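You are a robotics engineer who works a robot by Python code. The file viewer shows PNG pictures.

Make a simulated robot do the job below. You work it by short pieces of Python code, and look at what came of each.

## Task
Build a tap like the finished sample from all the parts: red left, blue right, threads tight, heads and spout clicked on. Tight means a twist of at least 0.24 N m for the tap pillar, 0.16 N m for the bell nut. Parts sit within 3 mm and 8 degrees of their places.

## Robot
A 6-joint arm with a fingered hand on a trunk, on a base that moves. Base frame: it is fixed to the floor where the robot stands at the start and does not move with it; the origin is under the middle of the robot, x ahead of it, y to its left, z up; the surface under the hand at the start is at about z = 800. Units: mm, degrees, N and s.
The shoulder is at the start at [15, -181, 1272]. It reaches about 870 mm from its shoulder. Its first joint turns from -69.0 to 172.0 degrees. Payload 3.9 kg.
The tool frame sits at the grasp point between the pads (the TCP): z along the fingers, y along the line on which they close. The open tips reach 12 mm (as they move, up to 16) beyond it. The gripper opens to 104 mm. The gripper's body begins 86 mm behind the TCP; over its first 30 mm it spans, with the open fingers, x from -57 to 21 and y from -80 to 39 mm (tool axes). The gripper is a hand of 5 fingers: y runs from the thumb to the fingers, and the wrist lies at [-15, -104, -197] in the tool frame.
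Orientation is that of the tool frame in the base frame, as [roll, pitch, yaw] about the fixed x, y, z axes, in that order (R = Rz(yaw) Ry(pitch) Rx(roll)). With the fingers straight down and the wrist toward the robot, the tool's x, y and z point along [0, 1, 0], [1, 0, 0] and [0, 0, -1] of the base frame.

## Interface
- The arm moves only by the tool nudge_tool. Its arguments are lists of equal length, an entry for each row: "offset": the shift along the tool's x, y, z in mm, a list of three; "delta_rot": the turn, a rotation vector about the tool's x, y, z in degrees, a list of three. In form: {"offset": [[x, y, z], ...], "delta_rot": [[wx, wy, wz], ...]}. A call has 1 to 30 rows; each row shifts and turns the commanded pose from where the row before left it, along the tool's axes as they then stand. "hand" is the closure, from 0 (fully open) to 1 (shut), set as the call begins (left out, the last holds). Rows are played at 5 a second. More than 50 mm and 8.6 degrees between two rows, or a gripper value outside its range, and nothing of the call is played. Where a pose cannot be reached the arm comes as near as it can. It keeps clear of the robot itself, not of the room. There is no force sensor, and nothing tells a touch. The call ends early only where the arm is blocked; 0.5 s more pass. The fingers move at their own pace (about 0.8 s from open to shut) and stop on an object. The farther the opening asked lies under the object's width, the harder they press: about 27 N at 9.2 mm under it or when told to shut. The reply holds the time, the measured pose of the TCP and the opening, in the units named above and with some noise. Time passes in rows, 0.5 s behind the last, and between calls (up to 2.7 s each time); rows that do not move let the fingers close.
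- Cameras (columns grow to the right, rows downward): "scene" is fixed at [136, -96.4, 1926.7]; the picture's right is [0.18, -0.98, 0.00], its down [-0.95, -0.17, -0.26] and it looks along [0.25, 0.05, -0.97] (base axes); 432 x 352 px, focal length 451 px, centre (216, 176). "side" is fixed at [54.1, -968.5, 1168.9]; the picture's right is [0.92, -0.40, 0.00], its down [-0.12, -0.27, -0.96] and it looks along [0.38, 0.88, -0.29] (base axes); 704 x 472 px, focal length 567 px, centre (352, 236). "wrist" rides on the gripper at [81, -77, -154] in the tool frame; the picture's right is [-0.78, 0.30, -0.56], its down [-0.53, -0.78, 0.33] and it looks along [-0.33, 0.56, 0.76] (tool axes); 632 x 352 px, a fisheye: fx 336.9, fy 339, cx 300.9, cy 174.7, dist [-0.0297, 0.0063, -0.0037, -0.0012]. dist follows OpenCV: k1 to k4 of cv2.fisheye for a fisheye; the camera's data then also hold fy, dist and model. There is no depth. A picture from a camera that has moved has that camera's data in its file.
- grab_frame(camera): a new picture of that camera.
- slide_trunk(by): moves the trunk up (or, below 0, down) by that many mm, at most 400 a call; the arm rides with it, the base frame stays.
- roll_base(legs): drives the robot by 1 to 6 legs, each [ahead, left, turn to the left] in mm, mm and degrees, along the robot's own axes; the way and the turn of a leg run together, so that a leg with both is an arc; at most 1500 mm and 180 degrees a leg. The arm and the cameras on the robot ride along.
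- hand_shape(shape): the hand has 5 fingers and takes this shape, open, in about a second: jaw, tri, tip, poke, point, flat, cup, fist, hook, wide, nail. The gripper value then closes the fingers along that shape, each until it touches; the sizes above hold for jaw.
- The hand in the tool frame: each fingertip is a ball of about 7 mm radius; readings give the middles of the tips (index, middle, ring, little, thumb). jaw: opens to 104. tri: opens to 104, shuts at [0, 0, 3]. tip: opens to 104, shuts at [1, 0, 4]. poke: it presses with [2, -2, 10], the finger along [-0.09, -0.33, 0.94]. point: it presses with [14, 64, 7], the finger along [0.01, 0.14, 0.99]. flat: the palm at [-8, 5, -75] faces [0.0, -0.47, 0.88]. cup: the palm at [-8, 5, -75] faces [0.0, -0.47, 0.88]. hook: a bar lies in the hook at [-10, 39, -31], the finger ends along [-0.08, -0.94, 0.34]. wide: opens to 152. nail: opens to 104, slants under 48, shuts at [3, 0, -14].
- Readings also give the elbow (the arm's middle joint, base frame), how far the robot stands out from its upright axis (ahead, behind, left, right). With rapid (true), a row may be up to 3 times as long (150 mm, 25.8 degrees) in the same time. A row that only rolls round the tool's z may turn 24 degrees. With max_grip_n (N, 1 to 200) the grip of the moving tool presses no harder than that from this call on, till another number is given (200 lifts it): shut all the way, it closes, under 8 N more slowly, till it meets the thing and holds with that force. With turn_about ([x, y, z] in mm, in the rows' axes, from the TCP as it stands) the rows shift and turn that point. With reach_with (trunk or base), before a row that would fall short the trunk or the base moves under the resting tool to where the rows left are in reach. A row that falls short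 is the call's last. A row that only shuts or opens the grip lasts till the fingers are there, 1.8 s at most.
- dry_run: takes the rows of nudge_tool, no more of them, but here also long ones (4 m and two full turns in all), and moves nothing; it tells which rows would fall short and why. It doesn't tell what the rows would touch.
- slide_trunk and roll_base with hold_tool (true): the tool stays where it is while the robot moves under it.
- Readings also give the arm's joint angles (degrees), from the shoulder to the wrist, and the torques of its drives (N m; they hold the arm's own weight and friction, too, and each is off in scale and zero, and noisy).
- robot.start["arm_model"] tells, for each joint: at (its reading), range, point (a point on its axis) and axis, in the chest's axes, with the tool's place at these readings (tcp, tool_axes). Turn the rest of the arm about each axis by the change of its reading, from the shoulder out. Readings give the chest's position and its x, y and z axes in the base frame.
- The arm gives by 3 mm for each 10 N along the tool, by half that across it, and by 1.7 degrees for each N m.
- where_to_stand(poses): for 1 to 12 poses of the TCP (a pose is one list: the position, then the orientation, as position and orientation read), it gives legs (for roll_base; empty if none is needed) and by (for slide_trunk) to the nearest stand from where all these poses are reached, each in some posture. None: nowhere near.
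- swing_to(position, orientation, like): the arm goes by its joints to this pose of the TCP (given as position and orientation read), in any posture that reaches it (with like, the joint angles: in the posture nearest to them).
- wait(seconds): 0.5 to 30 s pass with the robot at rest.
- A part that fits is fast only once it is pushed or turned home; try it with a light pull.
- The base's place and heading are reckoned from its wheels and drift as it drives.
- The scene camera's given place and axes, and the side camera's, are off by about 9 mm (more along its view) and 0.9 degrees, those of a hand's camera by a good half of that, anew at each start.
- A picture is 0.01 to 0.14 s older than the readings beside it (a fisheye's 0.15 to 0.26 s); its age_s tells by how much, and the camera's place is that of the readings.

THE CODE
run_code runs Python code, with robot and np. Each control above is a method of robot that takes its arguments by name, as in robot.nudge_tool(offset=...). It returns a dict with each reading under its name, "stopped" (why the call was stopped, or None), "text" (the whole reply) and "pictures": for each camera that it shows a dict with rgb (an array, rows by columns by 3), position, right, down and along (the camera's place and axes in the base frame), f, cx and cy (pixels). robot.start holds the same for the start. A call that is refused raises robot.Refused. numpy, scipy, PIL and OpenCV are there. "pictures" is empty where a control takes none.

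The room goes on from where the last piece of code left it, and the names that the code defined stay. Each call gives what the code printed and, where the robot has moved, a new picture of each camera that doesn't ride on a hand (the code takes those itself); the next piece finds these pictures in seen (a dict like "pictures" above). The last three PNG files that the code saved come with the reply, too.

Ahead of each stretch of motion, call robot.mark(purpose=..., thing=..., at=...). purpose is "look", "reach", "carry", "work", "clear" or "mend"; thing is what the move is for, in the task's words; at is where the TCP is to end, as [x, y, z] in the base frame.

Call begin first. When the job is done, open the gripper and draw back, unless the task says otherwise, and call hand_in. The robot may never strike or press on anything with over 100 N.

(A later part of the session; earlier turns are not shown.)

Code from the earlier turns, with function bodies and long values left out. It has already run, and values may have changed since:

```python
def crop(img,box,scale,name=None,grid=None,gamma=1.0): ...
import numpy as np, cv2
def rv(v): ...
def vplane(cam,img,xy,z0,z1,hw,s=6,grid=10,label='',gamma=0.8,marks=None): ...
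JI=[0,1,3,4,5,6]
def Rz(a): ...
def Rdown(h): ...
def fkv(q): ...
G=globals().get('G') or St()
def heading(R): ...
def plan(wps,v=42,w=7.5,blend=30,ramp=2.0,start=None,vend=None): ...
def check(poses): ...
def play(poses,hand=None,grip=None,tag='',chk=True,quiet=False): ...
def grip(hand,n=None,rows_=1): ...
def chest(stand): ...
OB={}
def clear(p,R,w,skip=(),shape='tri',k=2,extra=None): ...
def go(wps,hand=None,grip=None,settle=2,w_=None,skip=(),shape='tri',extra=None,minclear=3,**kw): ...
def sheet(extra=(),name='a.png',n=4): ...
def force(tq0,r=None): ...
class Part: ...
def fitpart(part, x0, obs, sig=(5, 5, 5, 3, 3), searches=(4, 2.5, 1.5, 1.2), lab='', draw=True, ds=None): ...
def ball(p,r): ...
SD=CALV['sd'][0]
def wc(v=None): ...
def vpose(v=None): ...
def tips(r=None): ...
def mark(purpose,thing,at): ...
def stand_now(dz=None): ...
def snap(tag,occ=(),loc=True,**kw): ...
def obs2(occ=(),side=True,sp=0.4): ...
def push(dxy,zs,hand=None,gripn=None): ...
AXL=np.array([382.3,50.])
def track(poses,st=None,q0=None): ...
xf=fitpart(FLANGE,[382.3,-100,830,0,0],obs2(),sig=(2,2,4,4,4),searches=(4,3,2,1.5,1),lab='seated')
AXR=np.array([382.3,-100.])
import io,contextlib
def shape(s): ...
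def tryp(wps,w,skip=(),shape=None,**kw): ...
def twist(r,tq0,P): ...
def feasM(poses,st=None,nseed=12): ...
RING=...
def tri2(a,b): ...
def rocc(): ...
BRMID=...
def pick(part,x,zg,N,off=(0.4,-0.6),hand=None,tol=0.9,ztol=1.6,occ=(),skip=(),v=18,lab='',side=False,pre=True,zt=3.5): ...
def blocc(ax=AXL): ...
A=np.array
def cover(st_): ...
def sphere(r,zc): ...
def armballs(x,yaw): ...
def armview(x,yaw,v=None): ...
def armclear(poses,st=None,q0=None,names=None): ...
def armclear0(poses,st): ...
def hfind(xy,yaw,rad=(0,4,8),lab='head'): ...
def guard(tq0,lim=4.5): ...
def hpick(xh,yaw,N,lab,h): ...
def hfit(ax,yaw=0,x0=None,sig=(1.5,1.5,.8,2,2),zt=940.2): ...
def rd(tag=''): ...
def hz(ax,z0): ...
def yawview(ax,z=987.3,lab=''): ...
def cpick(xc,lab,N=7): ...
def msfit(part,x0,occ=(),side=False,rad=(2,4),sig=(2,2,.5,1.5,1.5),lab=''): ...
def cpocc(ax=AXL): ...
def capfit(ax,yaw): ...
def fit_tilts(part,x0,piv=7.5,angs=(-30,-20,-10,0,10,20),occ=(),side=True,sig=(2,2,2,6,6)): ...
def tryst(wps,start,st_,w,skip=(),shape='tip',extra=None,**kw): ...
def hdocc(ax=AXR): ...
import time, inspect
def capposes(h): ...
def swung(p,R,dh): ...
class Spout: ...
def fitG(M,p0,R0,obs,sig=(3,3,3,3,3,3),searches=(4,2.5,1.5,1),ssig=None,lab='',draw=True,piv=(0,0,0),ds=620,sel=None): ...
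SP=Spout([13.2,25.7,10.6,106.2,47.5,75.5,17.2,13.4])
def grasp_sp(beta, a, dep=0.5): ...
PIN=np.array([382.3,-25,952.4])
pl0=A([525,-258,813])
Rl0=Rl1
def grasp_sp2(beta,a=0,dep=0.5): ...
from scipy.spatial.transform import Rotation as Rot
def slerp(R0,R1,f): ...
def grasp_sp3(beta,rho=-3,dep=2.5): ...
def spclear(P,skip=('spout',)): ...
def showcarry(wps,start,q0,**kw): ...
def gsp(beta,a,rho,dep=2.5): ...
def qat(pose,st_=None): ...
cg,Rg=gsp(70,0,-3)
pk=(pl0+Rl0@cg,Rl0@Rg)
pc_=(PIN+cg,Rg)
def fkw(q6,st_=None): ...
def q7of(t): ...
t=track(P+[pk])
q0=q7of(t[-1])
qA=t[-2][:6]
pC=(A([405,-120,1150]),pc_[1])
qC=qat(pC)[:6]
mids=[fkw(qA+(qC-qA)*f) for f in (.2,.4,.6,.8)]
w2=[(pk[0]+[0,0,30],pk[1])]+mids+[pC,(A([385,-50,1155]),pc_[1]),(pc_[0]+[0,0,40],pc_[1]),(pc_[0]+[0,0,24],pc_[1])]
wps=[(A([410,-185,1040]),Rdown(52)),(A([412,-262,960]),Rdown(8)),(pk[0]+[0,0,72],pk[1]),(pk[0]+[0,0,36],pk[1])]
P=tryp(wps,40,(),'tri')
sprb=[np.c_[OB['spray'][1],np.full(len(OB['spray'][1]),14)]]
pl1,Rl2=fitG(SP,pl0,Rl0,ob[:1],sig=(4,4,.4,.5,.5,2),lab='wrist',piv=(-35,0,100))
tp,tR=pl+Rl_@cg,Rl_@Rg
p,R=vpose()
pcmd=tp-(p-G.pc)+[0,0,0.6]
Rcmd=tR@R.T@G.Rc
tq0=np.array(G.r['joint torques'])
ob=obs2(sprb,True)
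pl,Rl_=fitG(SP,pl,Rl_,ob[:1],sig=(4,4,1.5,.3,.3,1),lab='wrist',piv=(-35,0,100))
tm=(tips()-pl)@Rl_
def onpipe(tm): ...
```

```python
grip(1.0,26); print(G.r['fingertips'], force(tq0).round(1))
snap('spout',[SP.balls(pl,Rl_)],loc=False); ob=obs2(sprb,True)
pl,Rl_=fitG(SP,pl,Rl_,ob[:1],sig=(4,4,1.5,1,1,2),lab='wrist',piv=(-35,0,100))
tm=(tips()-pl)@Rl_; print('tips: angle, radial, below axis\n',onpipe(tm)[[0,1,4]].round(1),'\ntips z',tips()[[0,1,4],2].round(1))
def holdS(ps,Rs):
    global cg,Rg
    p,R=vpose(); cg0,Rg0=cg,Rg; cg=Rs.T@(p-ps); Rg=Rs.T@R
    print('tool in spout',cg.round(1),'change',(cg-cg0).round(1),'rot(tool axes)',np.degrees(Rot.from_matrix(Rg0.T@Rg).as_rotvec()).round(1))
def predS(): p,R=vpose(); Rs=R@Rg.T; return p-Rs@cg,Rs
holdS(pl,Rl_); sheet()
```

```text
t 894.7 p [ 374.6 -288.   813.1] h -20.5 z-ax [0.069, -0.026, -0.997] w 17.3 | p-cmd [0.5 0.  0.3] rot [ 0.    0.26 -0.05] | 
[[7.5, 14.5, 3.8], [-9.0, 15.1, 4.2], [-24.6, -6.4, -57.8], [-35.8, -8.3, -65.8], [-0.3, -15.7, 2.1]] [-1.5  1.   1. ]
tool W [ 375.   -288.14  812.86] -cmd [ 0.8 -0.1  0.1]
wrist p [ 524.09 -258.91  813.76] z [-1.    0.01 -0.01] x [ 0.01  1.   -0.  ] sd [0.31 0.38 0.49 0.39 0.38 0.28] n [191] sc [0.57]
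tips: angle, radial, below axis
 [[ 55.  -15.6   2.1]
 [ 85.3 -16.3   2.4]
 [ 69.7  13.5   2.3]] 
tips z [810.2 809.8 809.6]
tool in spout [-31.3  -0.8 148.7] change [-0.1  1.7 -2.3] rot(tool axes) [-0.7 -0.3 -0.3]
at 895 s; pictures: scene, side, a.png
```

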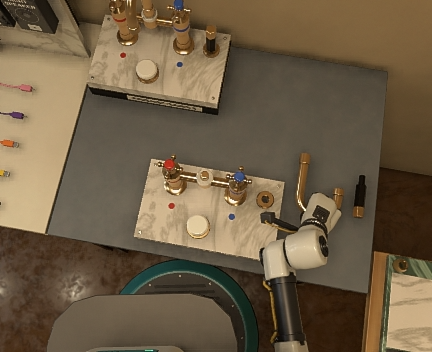

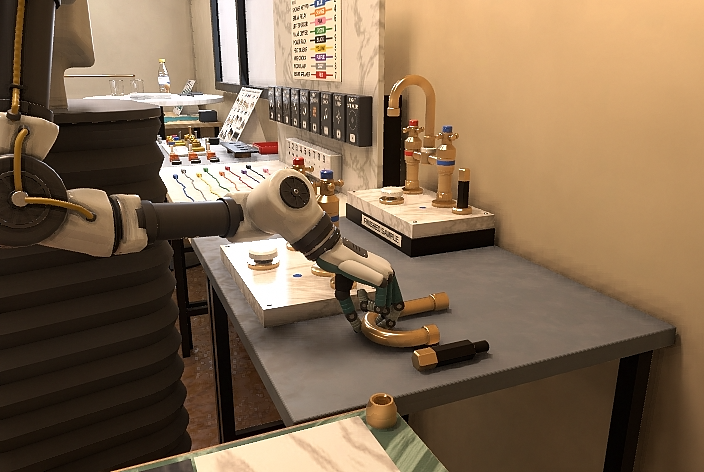

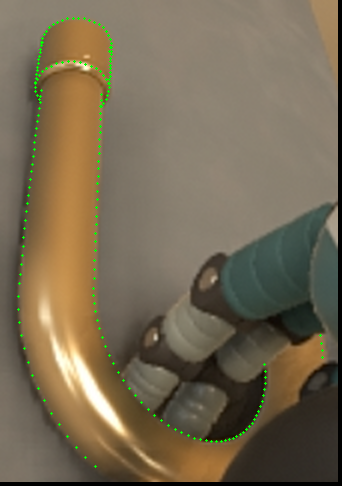

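```python
OB.pop('spout',None)
Rfin=Rg.copy(); R0c=G.Rc.copy(); p0c=G.pc.copy()
def omix(f,k=0.35): return slerp(fkw(qA+(qC-qA)*f)[1],slerp(R0c,Rfin,f),k)
w2=[(p0c+[1,0,22],rv([0,4.5,0])@R0c),(A([392,-286,895]),omix(.25,.7)),(A([425,-268,970]),omix(.45,.4)),(A([442,-232,1048]),omix(.65,.15)),(A([438,-185,1120]),omix(.85,0)),(A([415,-120,1168]),Rfin),(A([380,-52,1168]),Rfin),(PIN+cg+[0,0,42],Rfin),(PIN+cg+[0,0,25],Rfin)]
P=showcarry(w2,(G.pc,G.Rc),G.r['joint angles'])
```

```text
[ 375. -288.  822.] foot [ 524. -259.  818.] up 0.02 [-20.  16. 107. -13. -56.  46.] e0.0 m16 (109, 'headR.i') (4, 'table') [(9.4, 'table')]
[ 377. -288.  842.] foot [ 527. -263.  830.] up 0.08 [-18.  19. 111.  -6. -65.  46.] e0.0 m20 (108, 'headR.i') (16, 'table') [(29.5, 'table')]
[ 381. -287.  856.] foot [ 532. -273.  840.] up 0.13 [-17.  23. 113.   2. -71.  52.] e0.0 m24 (118, 'headR.i') (23, 'table') [(42.3, 'table')]
[ 385. -287.  871.] foot [ 536. -283.  850.] up 0.18 [-16.  28. 115.  10. -75.  58.] e0.0 m28 (131, 'headR.i') (29, 'table') [(55.1, 'table')]
[ 389. -286.  886.] foot [ 539. -292.  859.] up 0.24 [-15.  34. 117.  18. -78.  66.] e0.0 m27 (146, 'headR.i') (35, 'table') [(68.1, 'table')]
[ 395. -284.  902.] foot [ 543. -298.  868.] up 0.30 [-14.  40. 117.  28. -79.  74.] e0.0 m26 (163, 'headR.i') (43, 'table') [(82.7, 'table')]
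[ 403. -280.  921.] foot [ 548. -300.  880.] up 0.36 [-13.  46. 118.  37. -79.  81.] e0.0 m26 (181, 'headR.i') (53, 'table') [(98.5, 'plate')]
[ 412. -275.  940.] foot [ 553. -300.  891.] up 0.43 [-13.  52. 118.  47. -76.  88.] e0.0 m23 (198, 'headR.i') (64, 'table') [(110.5, 'plate')]
[ 420. -271.  958.] foot [ 558. -300.  902.] up 0.49 [-12.  57. 117.  57. -73.  94.] e0.0 m17 (215, 'headR.i') (75, 'table') [(122.5, 'plate')]
[ 427. -264.  978.] foot [ 560. -296.  912.] up 0.56 [-11.  62. 116.  66. -70.  98.] e0.0 m13 (230, 'headR.i') (88, 'table') [(118.5, 'headR.i')]
[ 431. -255.  998.] foot [ 558. -288.  922.] up 0.63 [-10.  65. 116.  75. -69. 102.] e0.0 m9 (244, 'headR.i') (104, 'table') [(112.7, 'headR.i')]
[ 436. -246. 1019.] foot [ 556. -278.  932.] up 0.70 [ -8.  68. 115.  83. -68. 105.] e0.0 m7 (255, 'headR.i') (110, 'plate') [(111.5, 'headR.i')]
[ 440. -236. 1039.] foot [ 553. -266.  943.] up 0.76 [ -6.  70. 114.  90. -67. 108.] e0.0 m5 (264, 'headR.i') (108, 'headR.i') [(115.0, 'headR.i')]
[ 441. -223. 1061.] foot [ 545. -249.  953.] up 0.83 [ -3.  70. 113.  97. -70. 113.] e0.0 m5 (272, 'headR.i') (98, 'headR.i') [(110.0, 'headR.i')]
[ 440. -209. 1084.] foot [ 532. -229.  964.] up 0.89 [  2.  68. 112. 102. -75. 118.] e0.0 m6 (279, 'headR.i') (81, 'headR.i') [(107.9, 'headR.i')]
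[ 439. -194. 1106.] foot [ 517. -208.  977.] up 0.94 [  6.  66. 112. 106. -80. 124.] e0.0 m8 (285, 'headR.i') (64, 'headR.i') [(108.2, 'headR.i')]
[ 433. -172. 1129.] foot [ 497. -180.  991.] up 0.97 [ 11.  63. 112. 109. -85. 133.] e0.0 m12 (285, 'headR.i') (57, 'headR.i') [(110.2, 'headR.p')]
[ 423. -143. 1151.] foot [ 469. -146. 1006.] up 1.00 [ 17.  57. 113. 111. -93. 144.] e0.0 m17 (276, 'nbcup') (56, 'headR.i') [(112.6, 'headR.p')]
[ 409. -108. 1167.] foot [ 441. -108. 1018.] up 1.00 [ 20.  52. 117. 112. -97. 154.] e0.0 m18 (259, 'nbcup') (28, 'headR.i') [(109.7, 'headR.p')]
[ 390.  -72. 1168.] foot [ 421.  -71. 1019.] up 1.00 [ 19.  46. 123. 108. -97. 160.] e0.0 m11 (236, 'headR.i') (22, 'headR.i') [(106.9, 'headR.p')]
[ 367.  -40. 1157.] foot [ 398.  -40. 1008.] up 1.00 [ 17.  40. 129. 102. -98. 165.] e0.0 m7 (210, 'headR.p') (24, 'headR.i') [(99.0, 'headR.p')]
[ 351.  -26. 1136.] foot [382. -25. 988.] up 1.00 [ 13.  36. 132.  97. -99. 165.] e0.0 m7 (188, 'headR.p') (8, 'brC.p') [(85.2, 'headR.p')]
[ 351.  -26. 1126.] foot [382. -25. 977.] up 1.00 [ 11.  35. 131.  96. -99. 163.] e0.0 m8 (180, 'headR.p') (-2, 'brC.p') [(75.7, 'headR.p')]
at 895 s; pictures: none, as the robot has not moved
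```

```python
mark('carry','spout',PIN+cg)
w2[2]=(A([428,-256,968]),w2[2][1]); w2[3]=(A([447,-213,1045]),w2[3][1]); w2[4]=(A([440,-172,1120]),w2[4][1])
tqA=np.array(G.r['joint torques'])
P1=plan([w2[0],(p0c+[6,1,40],slerp(w2[0][1],w2[1][1],.3))],v=14,w=4,blend=10); print(len(P1),check(P1))
play(P1+[P1[-1]],chk=False); print(G.r['fingertips'])
ps,Rs=predS(); snap('spout',[SP.balls(ps,Rs)],loc=False); ps,Rs=predS(); ob=obs2(sprb,True)
ps,Rs=fitG(SP,ps,Rs,ob,sig=(2,2,2,6,6,3),lab='both',piv=(-31,0,151),searches=(8,5,3,1.5,1)); holdS(ps,Rs)
tm=(tips()-ps)@Rs; print(onpipe(tm)[[0,1,4]].round(1)); sheet()
```

```text
6 None
t 896.6 p [ 381.2 -286.6  853.5] h -25.8 z-ax [-0.054, 0.092, -0.994] w 15.2 | p-cmd [1.1 0.4 0.7] rot [ 0.    0.18 -0.08] | 
[[7.7, 15.0, 3.9], [-10.6, 14.6, 3.7], [-25.6, -4.9, -65.1], [-37.6, -4.7, -69.9], [0.1, -15.1, 3.7]]
tool W [ 381.23 -285.8   854.03] -cmd [1.1 1.2 1.3]
both p [ 530.18 -271.5   827.59] z [-0.98  0.1   0.19] x [0.12 0.99 0.09] sd [0.17 0.26 0.36 0.24 0.2  0.15] n [190, 251] sc [0.55, 0.66]
tool in spout [-29.5  -1.4 149.1] change [ 1.8 -0.6  0.4] rot(tool axes) [-2.9  2.7 -0.5]
[[ 51.7 -14.6   0.5]
 [ 84.3 -15.2   1.1]
 [ 67.8  13.6   4. ]]
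at 897 s; pictures: scene, side, a.png
```

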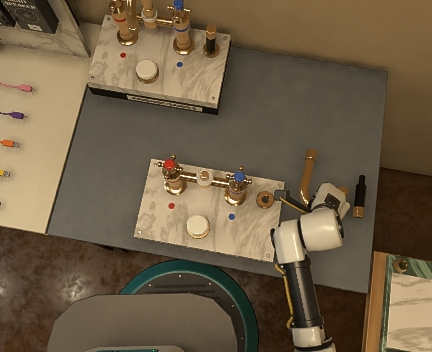

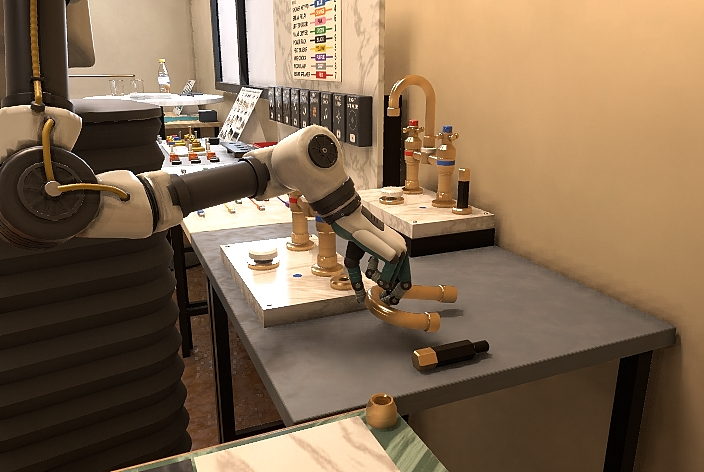

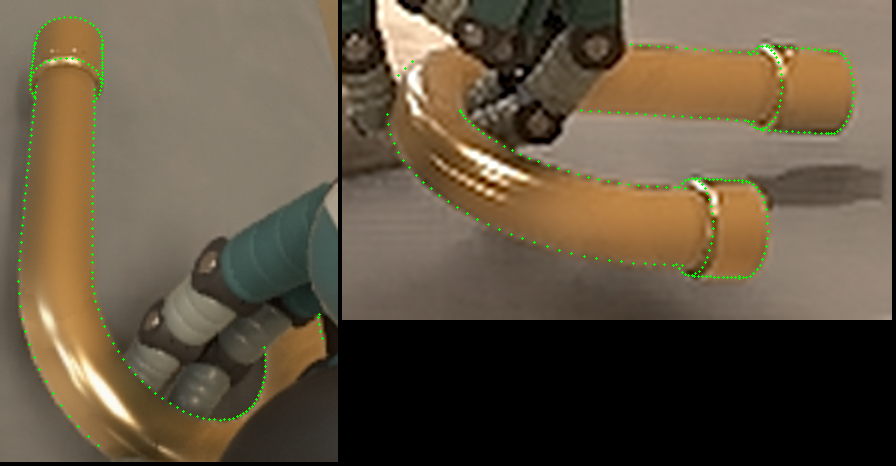

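```python
Rfin=slerp(Rfin,Rg,0.6)
w3=w2[1:5]+[(A([415,-120,1170]),Rfin),(A([380,-52,1170]),Rfin),(PIN+cg+[0,0,46],Rfin),(PIN+cg+[0,0,30],Rfin)]
P=plan(w3,v=38,w=7); t=track(P); print(len(P),t[:,7].round(),t[:,6].max()); sc_=spclear(P); print(sc_); print(min(armclear(P)))
txt=check(P); print(txt)
assert not txt and min(s_[0] for s_ in sc_[:-2])>8
play(P+[P[-1]]*3,chk=False); print(G.r['fingertips'])
ps,Rs=predS(); tapocc=[ball([AXR[0],AXR[1],990],34),ball([AXL[0],AXL[1],990],34),ball([AXR[0],AXR[1],955],26)]
snap('spout',[SP.balls(ps,Rs)]+tapocc); ps,Rs=predS()
hocc_=[ball([AXR[0],AXR[1],1001],13),ball([AXR[0],AXR[1],985],17),ball([AXR[0],AXR[1]+23,986],8),ball([AXR[0]-23,AXR[1],986],8)]
ob=obs2(hocc_,True)
ps,Rs=fitG(SP,ps,Rs,ob,sig=(2,2,2,6,6,4),lab='both',piv=(-31,0,151),searches=(8,5,3,1.5,1)); holdS(ps,Rs)
tm=(tips()-ps)@Rs; print(onpipe(tm)[[0,1,4]].round(1)); G.ims.append(G.v['rgb']); sheet()
```

```text
23 [25. 28. 28. 27. 27. 26. 26. 22. 19. 17. 15. 14. 13. 13. 13. 14. 16. 19. 14.  8.  5.  5.  6.] 0.03946676624768858
[(16, 'table'), (22, 'table'), (29, 'table'), (35, 'table'), (43, 'table'), (52, 'table'), (62, 'table'), (72, 'table'), (84, 'table'), (94, 'plate'), (96, 'plate'), (94, 'headR.i'), (84, 'headR.i'), (72, 'headR.i'), (54, 'headR.i'), (46, 'headR.i'), (51, 'headR.p'), (40, 'headR.i'), (25, 'headR.i'), (25, 'headR.i'), (29, 'headR.i'), (12, 'brC.p'), (3, 'brC.p')]
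(117, 'headR.i', 25)
None
t 902.0 p [ 355.6  -26.1 1130. ] h -164.1 z-ax [-0.009, 0.995, -0.095] w 15.3 | p-cmd [ 2.7  0.3 -1.5] rot [ 0.09 -0.18 -0.03] | 
[[6.8, 14.1, 3.9], [-10.6, 14.6, 3.7], [-25.6, -4.9, -65.1], [-37.6, -4.7, -69.9], [-3.0, -15.6, 1.7]]
locate d [-1.17 -1.09 -0.9  -0.05  0.01  0.15] n 104 e 0.19 sd [0.75 0.82 0.8 ]
tool W [ 355.51  -25.38 1131.24] -cmd [ 2.7  1.  -0.2]
both p [396.1  -21.75 986.91] z [-0.08 -0.03  1.  ] x [1.   0.01 0.08] sd [0.47 0.57 0.25 0.33 0.25 0.37] n [186, 161] sc [0.53, 0.47]
tool in spout [-28.6   0.6 147.2] change [ 0.9  1.9 -1.8] rot(tool axes) [-0.  -0.5  4.8]
[[ 52.2 -15.8   2.6]
 [ 84.  -15.7   3. ]
 [ 68.2  13.    4.1]]
at 902 s; pictures: scene, side, a.png
```

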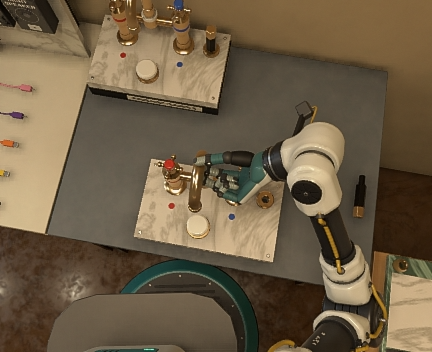

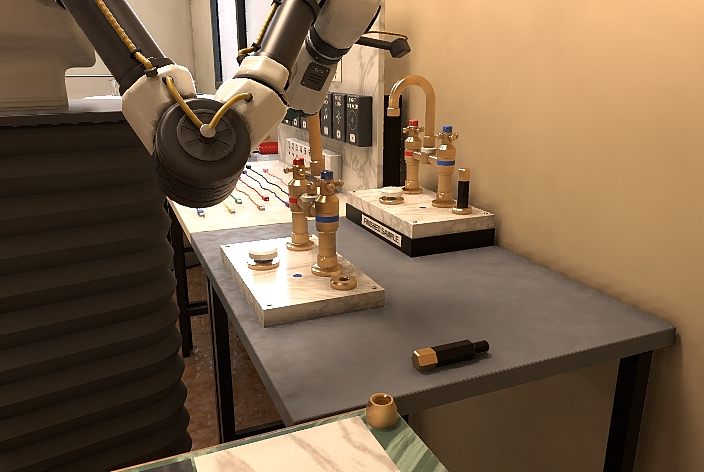

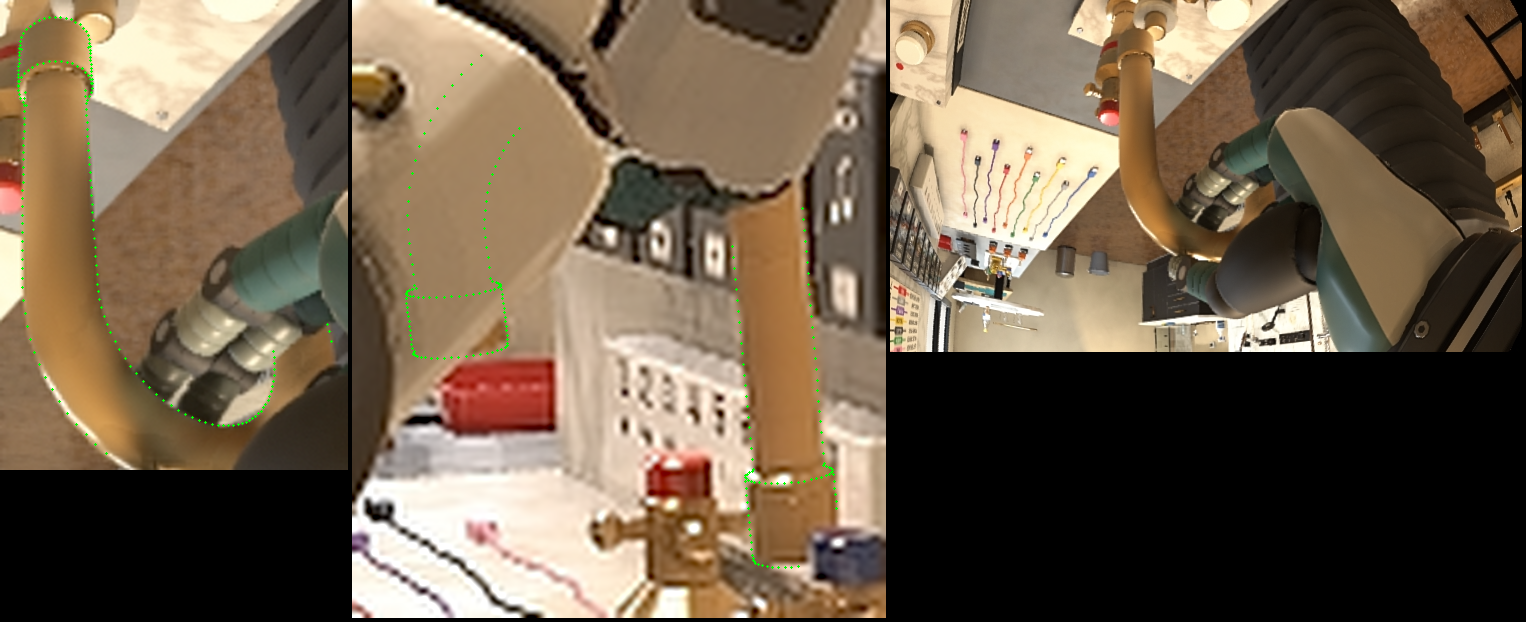

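```python
print(BRMID.prof.tolist(),RING.prof.tolist())
def sideocc():
    # the forearm hides the arch and outlet from the side camera
    out=[]
    for uv,rp_ in [((255,100),33),((275,80),30),((310,85),24),((235,120),30),((290,108),12)]:
        d=SD.ray(np.array(uv,float)); d=np.array(d).ravel()[-3:]; out.append(np.r_[SD.pos+d/np.linalg.norm(d)*600,rp_*600/SD.f])
    return np.array(out)
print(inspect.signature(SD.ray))
G.ims=[]
def spobs():
    ob=obs2(hocc_,True); o=ob[1]; return [ob[0],(o[0],o[1],list(o[2])+[sideocc()],o[3])]
ob=spobs()
ps,Rs=fitG(SP,ps,Rs,ob,sig=(2,2,2,3,3,3),lab='both',piv=(-31,0,151),searches=(3,1.5,1)); 
pw,Rw=fitG(SP,ps,Rs,ob[:1],sig=(2,2,2,3,3,3),lab='wrist',piv=(-31,0,151),searches=(2,1.5,1),draw=False)
cam=wc(); uv=cam.proj(np.array([[382.3,-25,971],[382.3,-25,952]])); print(uv)
G.ims.append(crop(G.v['rgb'],(215,0,315,80),7,grid=10)); G.ims.append(vplane(SD,G.sd['rgb'],PIN[:2],930,1030,45,s=6)); sheet()
```

```text
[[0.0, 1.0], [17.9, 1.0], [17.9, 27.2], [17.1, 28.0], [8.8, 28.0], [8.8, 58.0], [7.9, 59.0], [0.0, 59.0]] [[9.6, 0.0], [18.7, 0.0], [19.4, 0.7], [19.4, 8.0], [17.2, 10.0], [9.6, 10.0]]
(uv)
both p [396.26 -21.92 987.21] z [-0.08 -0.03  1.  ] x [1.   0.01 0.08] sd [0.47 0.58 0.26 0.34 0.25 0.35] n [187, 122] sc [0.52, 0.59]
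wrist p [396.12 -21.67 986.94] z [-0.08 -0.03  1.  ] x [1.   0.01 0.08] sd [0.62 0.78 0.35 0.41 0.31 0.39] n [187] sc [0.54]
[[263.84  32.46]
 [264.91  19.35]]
at 902 s; pictures: a.png
```

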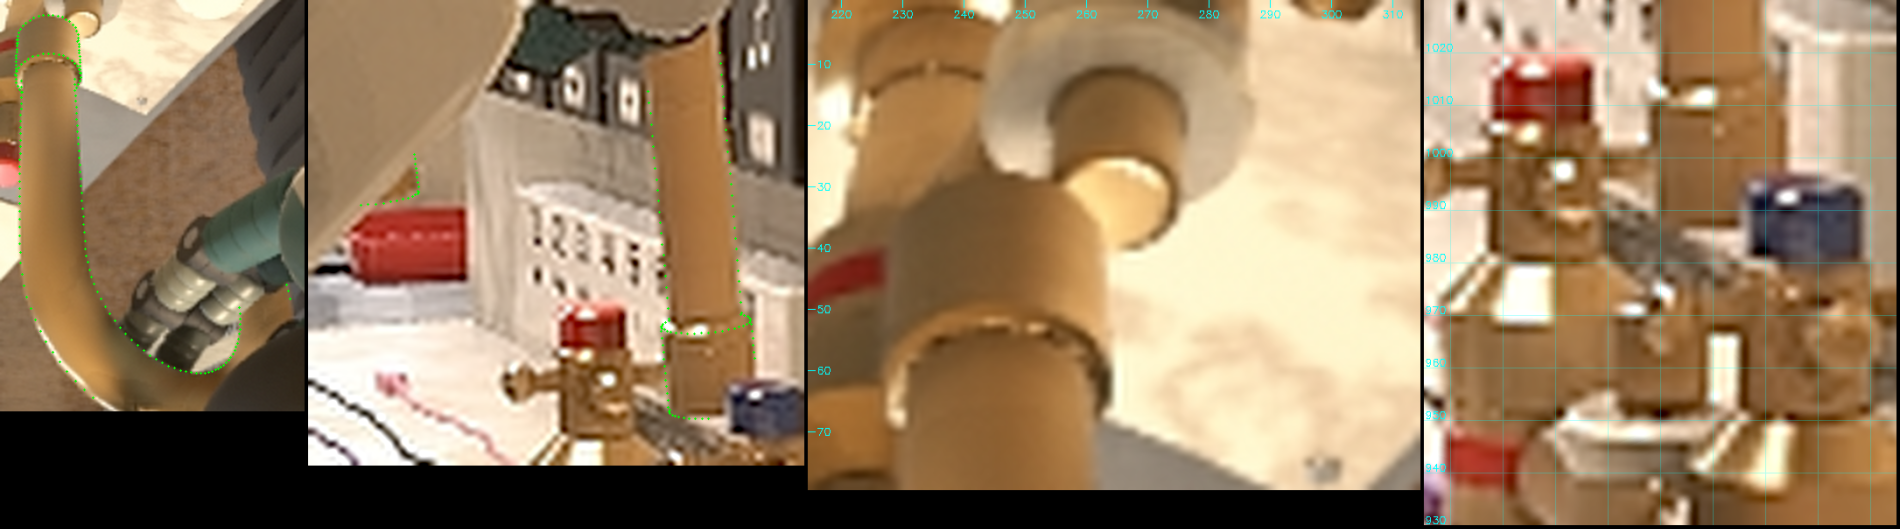

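```python
PINP=Part([[0,0],[8.6,0],[8.6,17.8],[7.7,18.7],[0,18.7]])
G.ims=[]
spb=SP.balls(ps,Rs)
xp=fitpart(PINP,np.r_[382.3,-25,952,0,0],obs2([spb],False),sig=(2,2,.3,.3,.3),searches=(3,2,1.5,1),lab='pin')
xr=fitpart(RING,np.r_[382.3,-25,942,0,0],obs2([spb,(PINP,xp)],False),sig=(2,2,.3,.3,.3),searches=(3,2,1.5,1),lab='ring')
xr2=fitpart(RING,np.r_[382.3,-25,942,0,0],obs2([spb,(PINP,xp),ball([AXR[0],AXR[1],955],23)]+hocc_,True),sig=(2,2,1,.3,.3),searches=(3,2,1.5,1),lab='ring both')
def aimS(ps,Rs,tgt,Rt_=np.eye(3)):
    dR=Rt_@Rs.T; p,R=vpose(); return np.array(tgt,float)+dR@(p-ps)-(p-G.pc), dR@G.Rc
pn,Rn=aimS(ps,Rs,np.r_[xp[:2],975]); print(pn.round(1),track([(pn,Rn)]*2)[-1].round(),track([(pn-[0,0,30],Rn)]*2)[-1].round(),G.r['joint angles'])
sheet()
```

```text
pin pose [381.62 -24.17 952.01   0.02   0.01] sd [0.23 0.34 0.3  0.3  0.29] n [78]
ring pose [382.14 -24.73 941.98  -0.01  -0.01] sd [0.24 0.32 0.3  0.3  0.3 ] n [108]
ring both pose [382.28 -24.93 942.28  -0.05  -0.01] sd [0.22 0.33 0.35 0.3  0.3 ] n [110, 84]
[ 350.3  -24.3 1122.2] [  13.   32.  131.   95. -105.  170.    0.    2.] [  10.   29.  129.   90. -106.  165.    0.    7.] [13.3, 34.6, 0.0, 132.2, 94.7, -101.3, 165.9]
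at 902 s; pictures: a.png
```

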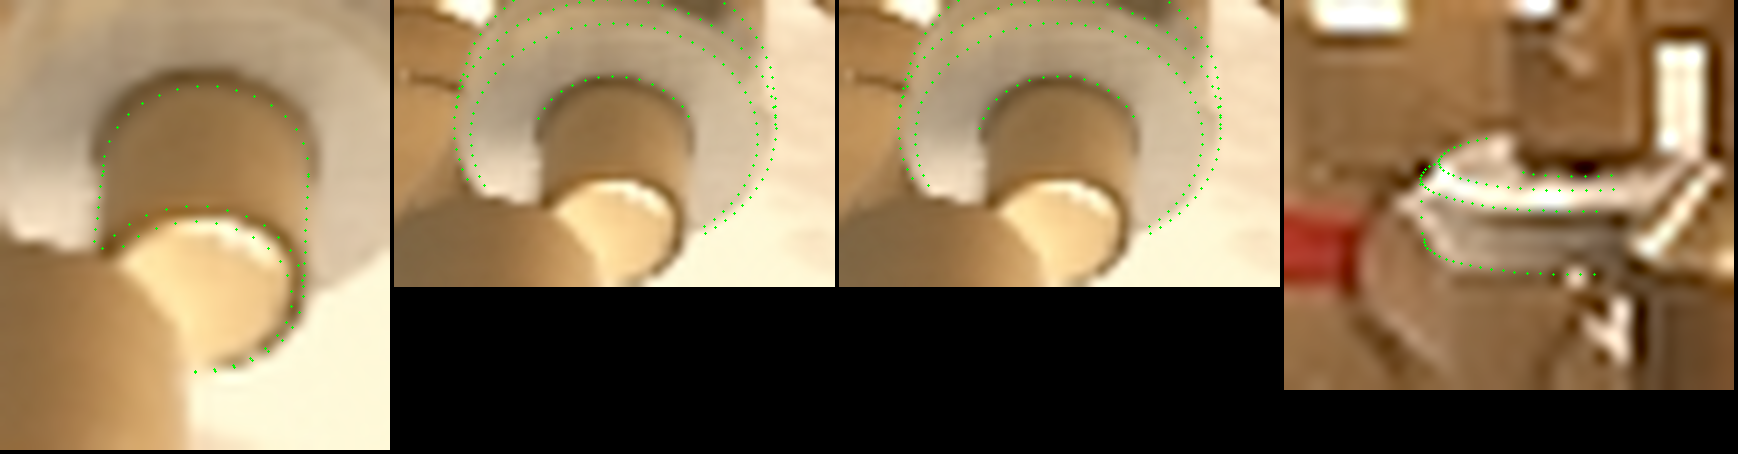

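```python
PXY=np.array([382.1,-24.7])
pn,Rn=aimS(ps,Rs,np.r_[PXY,976.5],Rz(2.5)); print(track([(pn,Rn)]*2)[-1].round())
P=plan([(pn,Rn)],v=6,w=2); print(len(P),check(P)); play(P+[P[-1]]*3,chk=False)
def spmeas(draw=True,sig=(1.5,1.5,1.5,3,3,3)):
    global ps,Rs,xr,pw
    ps,Rs=predS()
    with contextlib.redirect_stdout(io.StringIO()): snap('spout',[SP.balls(ps,Rs)]+tapocc)
    ps,Rs=predS(); ob=spobs()
    ps,Rs=fitG(SP,ps,Rs,ob,sig=sig,lab='both',piv=(-31,0,151),searches=(6,4,2.5,1.5,1),draw=draw)
    pw,Rw=fitG(SP,ps,Rs,ob[:1],sig=(1.5,1.5,1.5,2,2,2),lab='wrist',piv=(-31,0,151),searches=(2,1.5,1),draw=False)
    holdS(ps,Rs); spb=SP.balls(ps,Rs); spb=np.r_[spb[:-5],[np.r_[ps+Rs[:,2]*z,13.6] for z in (3,8,13,18,23)]]
    xr=fitpart(RING,np.r_[PXY,942,0,0],obs2([spb,(PINP,np.r_[PXY,952,0,0])],False),sig=(2,2,.3,.3,.3),searches=(3,2,1.5,1),lab='ring',draw=draw)
    print('foot-ring',(ps[:2]-xr[:2]).round(2),'z %.1f'%ps[2],'lean deg',np.degrees(Rs[:2,2]).round(1),'yaw %.1f'%np.degrees(np.arctan2(Rs[1,0],Rs[0,0])),'tips',onpipe((tips()-ps)@Rs)[[0,1,4]].round(1).tolist())
    G.ims.append(crop(G.v['rgb'],(215,0,315,80),6,grid=10)); G.ims.append(vplane(SD,G.sd['rgb'],PIN[:2],930,1030,40,s=5))
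spmeas(); sheet(n=3)
```

```text
[  15.   31.  129.   96. -107.  169.    0.    3.]
5 None
t 904.5 p [ 353.4  -24.9 1123.8] h -161.8 z-ax [-0.054, 0.991, -0.121] w 14.4 | p-cmd [2.7 1.2 0.1] rot [0.12 0.01 0.14] | 
both p [382.02 -29.16 977.72] z [-0.    0.03  1.  ] x [ 1.    0.04 -0.  ] sd [0.53 0.61 0.25 0.39 0.29 0.39] n [179, 103] sc [0.44, 0.51]
wrist p [380.11 -26.34 976.8 ] z [0.01 0.01 1.  ] x [ 1.    0.04 -0.01] sd [0.6  0.7  0.3  0.38 0.3  0.41] n [193] sc [0.55]
tool in spout [-29.6   0.7 146.5] change [-1.   0.2 -0.7] rot(tool axes) [ 1.4 -1.1  0.2]
ring pose [381.9  -24.44 941.98  -0.    -0.02] sd [0.27 0.33 0.3  0.3  0.3 ] n [107]
foot-ring [ 0.13 -4.72] z 977.7 lean deg [-0.1  1.9] yaw 2.3 tips [[49.1, -16.6, 2.7], [84.1, -17.4, 3.5], [67.2, 13.0, 4.9]]
at 905 s; pictures: scene, side, a.png
```

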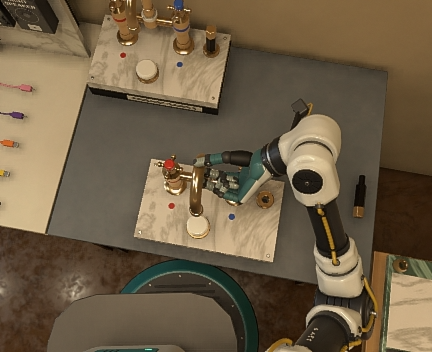

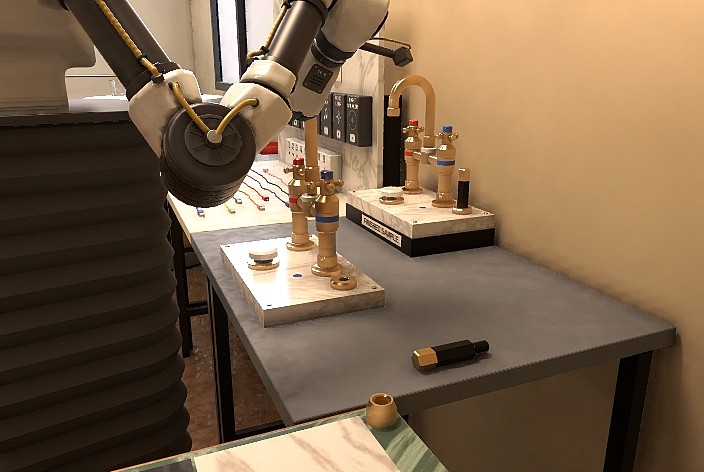

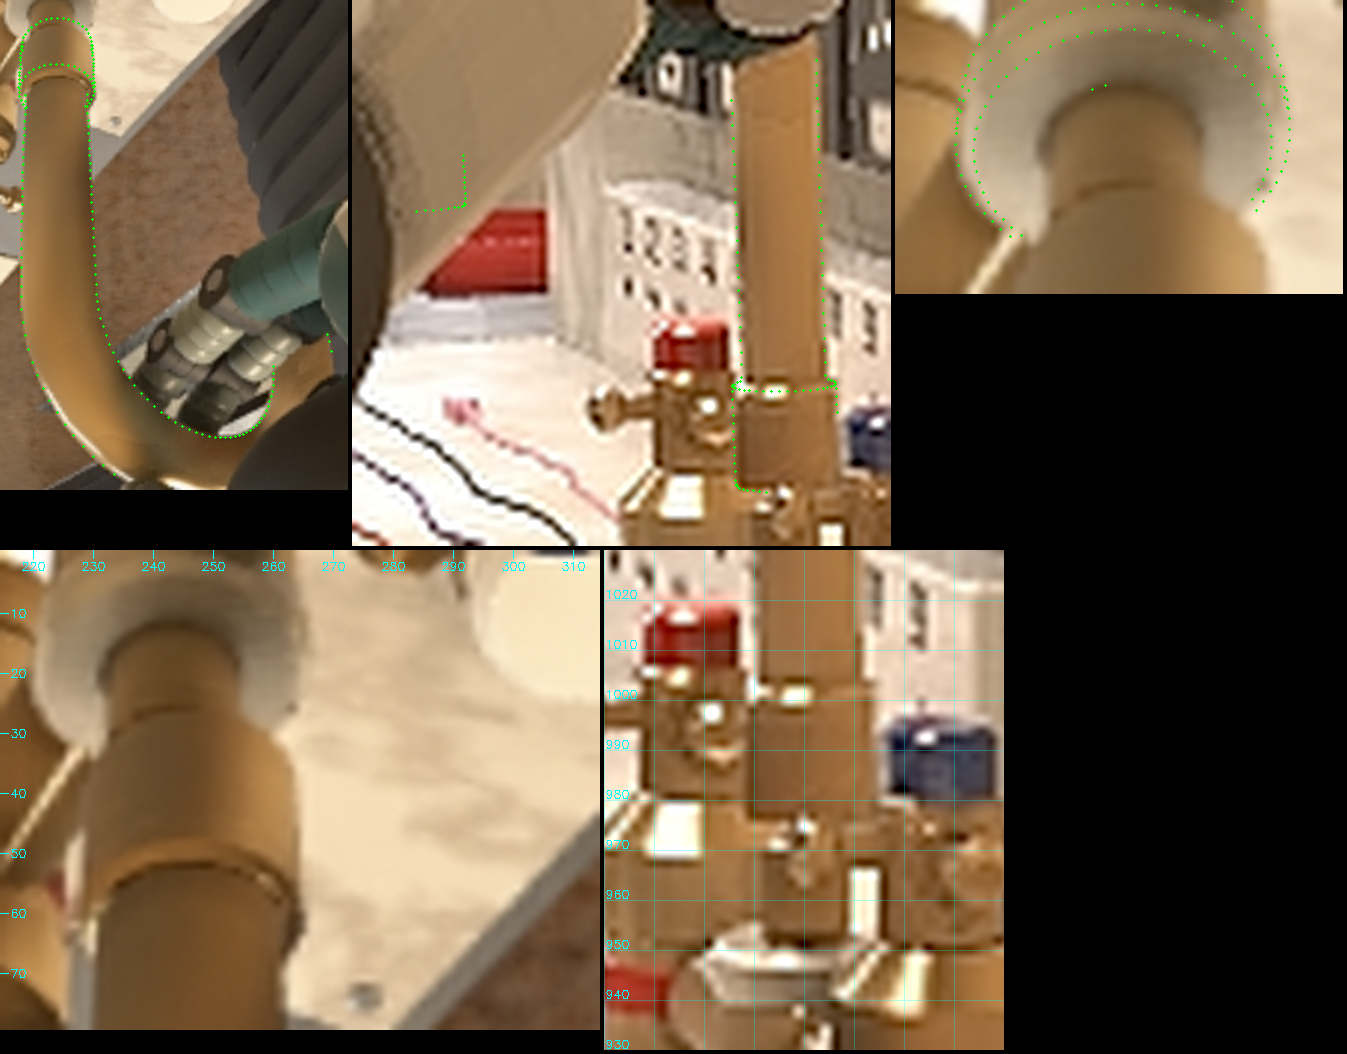

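```python
FOOT=Part([[9.2,0],[12.7,0],[13.2,0.5],[13.2,25.0],[12.5,25.7],[10.6,25.7],[10.6,70],[0,70],[0,20],[9.2,20]])
def footfit(draw=True):
    global xf,xrs
    tilt=[-np.degrees(Rs[1,2]),np.degrees(Rs[0,2])]; ob=spobs(); top=[np.r_[ps+Rs[:,2]*z,11.5] for z in (68,76,84)]
    ob=[(o[0],o[1],list(o[2])+[np.array(top)],o[3]) for o in ob]
    xf=fitpart(FOOT,np.r_[ps,tilt],ob,sig=(2.5,2.5,1.5,.5,.5),searches=(2.5,1.5,1),lab='foot',draw=draw)
    with contextlib.redirect_stdout(io.StringIO()):
        xrs=fitpart(RING,np.r_[PXY,942,0,0],obs2([(FOOT,xf),(PINP,np.r_[PXY,952,0,0]),ball([AXR[0],AXR[1],955],23)]+hocc_,True),sig=(2,2,1,.3,.3),searches=(3,2,1.5,1),draw=False)
    print('ring both',xrs[:3].round(2),'foot-ring',(xf[:3]-xrs[:3]-[0,0,10]).round(2))
G.ims=[]; footfit(); sheet()
```

```text
foot pose [381.81 -28.79 979.    -1.67  -0.12] sd [0.22 0.31 0.28 0.39 0.29] n [199, 185]
ring both [382.13 -24.72 942.3 ] foot-ring [-0.32 -4.08 26.7 ]
at 905 s; pictures: a.png
```

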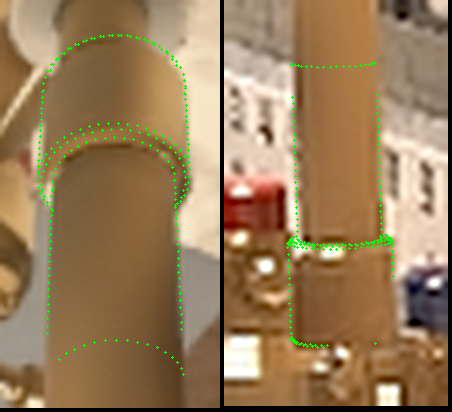

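```python
Rs_=rv([xf[3],xf[4],0])@Rz(np.degrees(np.arctan2(Rs[1,0],Rs[0,0])))
pn,Rn=aimS(xf[:3],Rs_,np.r_[PXY-[0,0.3],974.2],rv([-0.4,0,0])@Rz(2.3)); print(track([(pn,Rn)]*2)[-1].round(),(pn-G.pc).round(1))
P=plan([(pn,Rn)],v=3,w=1); print(len(P),check(P)); play(P+[P[-1]]*3,chk=False)
G.ims=[]; spmeas(False); footfit(); sheet()
```

```text
[  14.   32.  129.   96. -106.  167.    0.    5.] [ 0.6  0.6 -4.7]
4 None
t 906.1 p [ 354.2  -24.6 1119.6] h -164.0 z-ax [-0.051, 0.993, -0.105] w 14.3 | p-cmd [2.9 0.9 0.6] rot [-0.23  0.09 -0.03] | 
both p [382.16 -24.37 973.49] z [ 0.01 -0.    1.  ] x [ 1.    0.03 -0.01] sd [0.48 0.55 0.23 0.32 0.25 0.36] n [190, 109] sc [0.53, 0.62]
wrist p [382.07 -24.26 973.4 ] z [ 0.01 -0.    1.  ] x [ 1.    0.03 -0.01] sd [0.59 0.69 0.29 0.36 0.3  0.4 ] n [190] sc [0.53]
tool in spout [-30.9   0.9 147. ] change [-1.3  0.2  0.5] rot(tool axes) [-1.   0.1 -0.2]
ring pose [382.03 -24.89 941.95   0.    -0.02] sd [0.25 0.32 0.3  0.3  0.3 ] n [111]
foot-ring [0.14 0.52] z 973.5 lean deg [ 0.3 -0. ] yaw 2.0 tips [[51.4, -17.0, 2.7], [86.5, -17.2, 3.4], [68.5, 12.8, 5.3]]
foot pose [382.22 -24.6  973.91   0.11   0.38] sd [0.21 0.3  0.29 0.38 0.29] n [216, 182]
ring both [382.22 -25.17 942.36] foot-ring [-0.    0.57 21.55]
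at 906 s; pictures: scene, side, a.png
```

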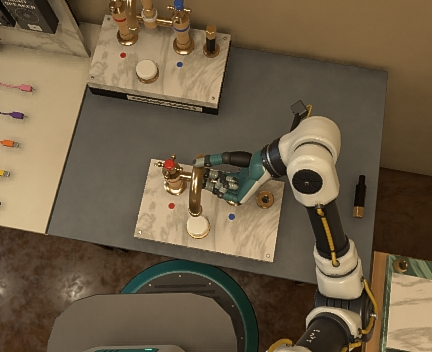

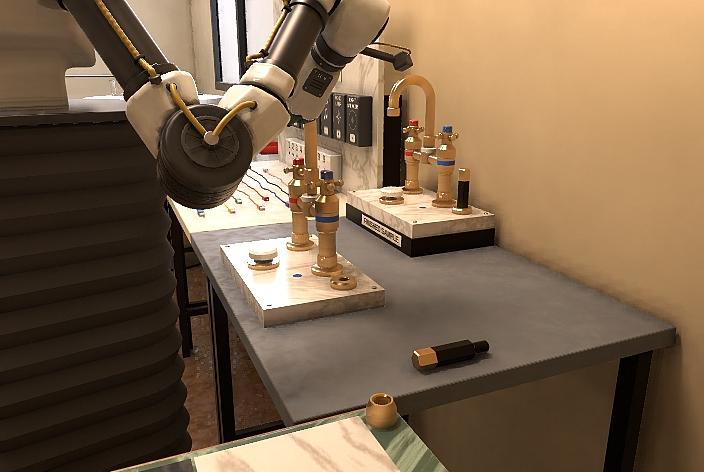

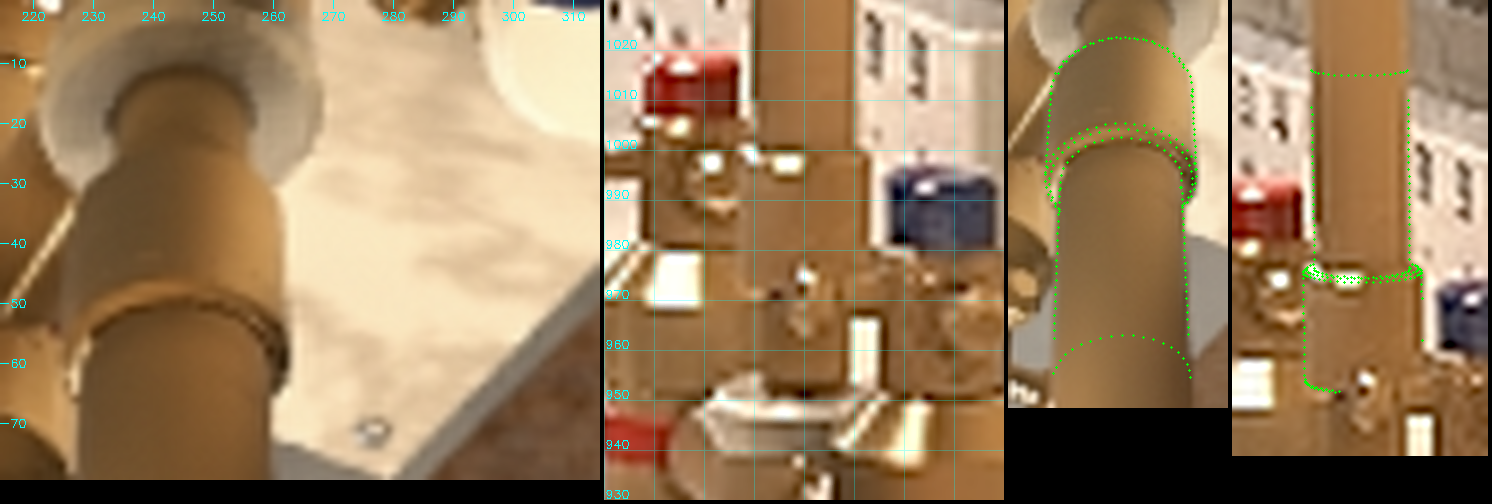

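```python
tq0=np.array(G.r['joint torques']); e0=G.p-G.pc
push([0,-0.3],[1,2.5,4,6,8,8,8])
G.ims=[]; spmeas(False); footfit(); sheet()
```

```text
t 907.6 p [ 353.1  -24.7 1110.7] h -164.0 z-ax [-0.051, 0.993, -0.105] w 14.1 | p-cmd [ 1.8  1.  -0.3] rot [-0.23  0.09 -0.03] | 
force [ 0.1 -0.1  0.4] give [-1.1  0.2 -0.9]
both p [382.73 -26.52 964.68] z [0.   0.01 1.  ] x [ 1.    0.03 -0.  ] sd [0.47 0.55 0.24 0.32 0.25 0.36] n [190, 117] sc [0.53, 0.54]
wrist p [382.39 -26.17 964.44] z [0.01 0.01 1.  ] x [ 1.    0.03 -0.01] sd [0.58 0.7  0.32 0.36 0.28 0.39] n [189] sc [0.55]
tool in spout [-30.8   0.5 146.9] change [ 0.1 -0.4 -0.1] rot(tool axes) [ 0.7 -0.7  0. ]
ring pose [381.99 -24.54 941.96  -0.02  -0.03] sd [0.22 0.28 0.29 0.3  0.3 ] n [123]
foot-ring [ 0.74 -1.98] z 964.7 lean deg [0.2 0.9] yaw 1.7 tips [[51.2, -17.1, 2.5], [85.4, -17.9, 3.0], [68.4, 12.8, 4.7]]
foot pose [382.76 -26.65 964.92  -0.72   0.28] sd [0.2  0.28 0.29 0.36 0.27] n [216, 170]
ring both [382.1  -24.7  942.16] foot-ring [ 0.65 -1.95 12.76]
at 908 s; pictures: scene, side, a.png
```

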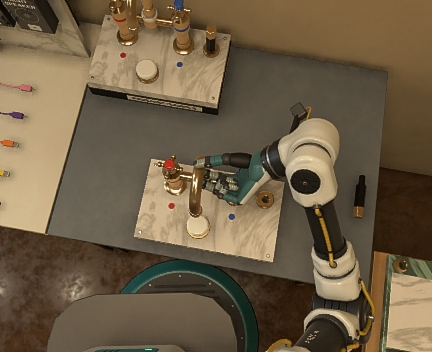

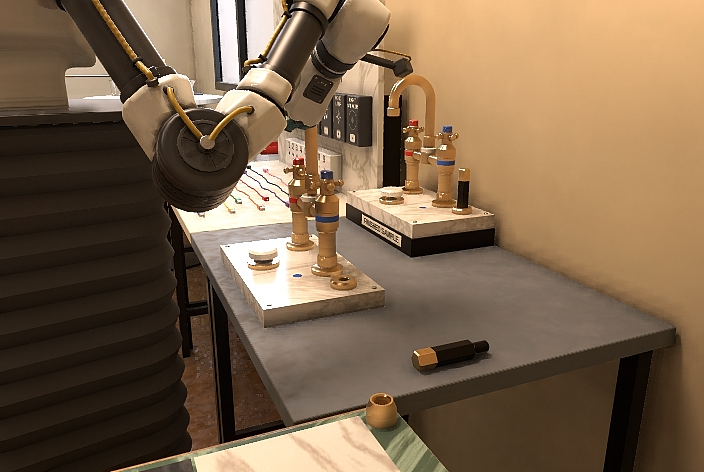

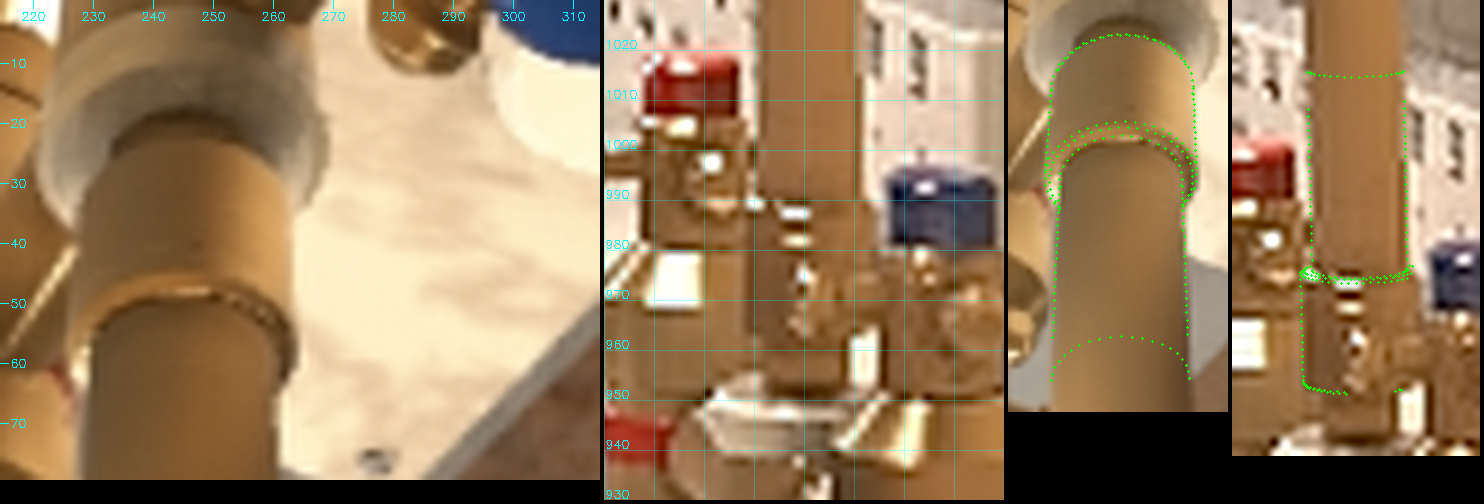

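```python
ax=np.r_[xf[:2],0]; pS=G.pc.copy(); RS=G.Rc.copy()
def dn(z,f): 
    d=Rz(-1.6*f); return (ax+d@(pS-ax)+np.array([-0.2,0.6,0])*f-[0,0,z],d@RS)
play([dn(2,.2),dn(5,.5),dn(8,.8),dn(10.5,1),dn(12,1),dn(12,1),dn(12,1)],chk=False); print('F',force(tq0).round(1),'give',(G.p-G.pc-e0).round(1))
G.ims=[]; spmeas(False); footfit(); sheet()
```

```text
t 909.2 p [ 352.5  -23.1 1099.2] h -165.8 z-ax [-0.025, 0.994, -0.102] w 14.0 | p-cmd [1.3 1.2 0.2] rot [-0.05 -0.01  0.09] | 
F [-0.1  0.3  2.1] give [-1.6  0.4 -0.4]
both p [382.47 -26.42 953.75] z [-0.    0.01  1.  ] x [ 1. -0.  0.] sd [0.42 0.54 0.23 0.31 0.22 0.36] n [190, 139] sc [0.57, 0.55]
wrist p [382.24 -26.09 953.56] z [0.   0.01 1.  ] x [ 1. -0. -0.] sd [0.56 0.72 0.3  0.38 0.27 0.41] n [190] sc [0.57]
tool in spout [-30.4   0.2 146.7] change [ 0.4 -0.2 -0.2] rot(tool axes) [ 0.1 -0.2  0.3]
ring pose [381.97 -24.36 941.97  -0.02  -0.03] sd [0.2  0.27 0.29 0.29 0.3 ] n [136]
foot-ring [ 0.5  -2.06] z 953.8 lean deg [-0.1  0.9] yaw -0.0 tips [[51.5, -16.5, 2.7], [84.8, -17.9, 2.8], [68.0, 12.8, 4.4]]
foot pose [382.55 -26.57 954.28  -0.86  -0.16] sd [0.19 0.29 0.3  0.37 0.26] n [210, 169]
ring both [382.09 -24.57 942.26] foot-ring [ 0.46 -2.01  2.02]
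at 909 s; pictures: scene, side, a.png
```

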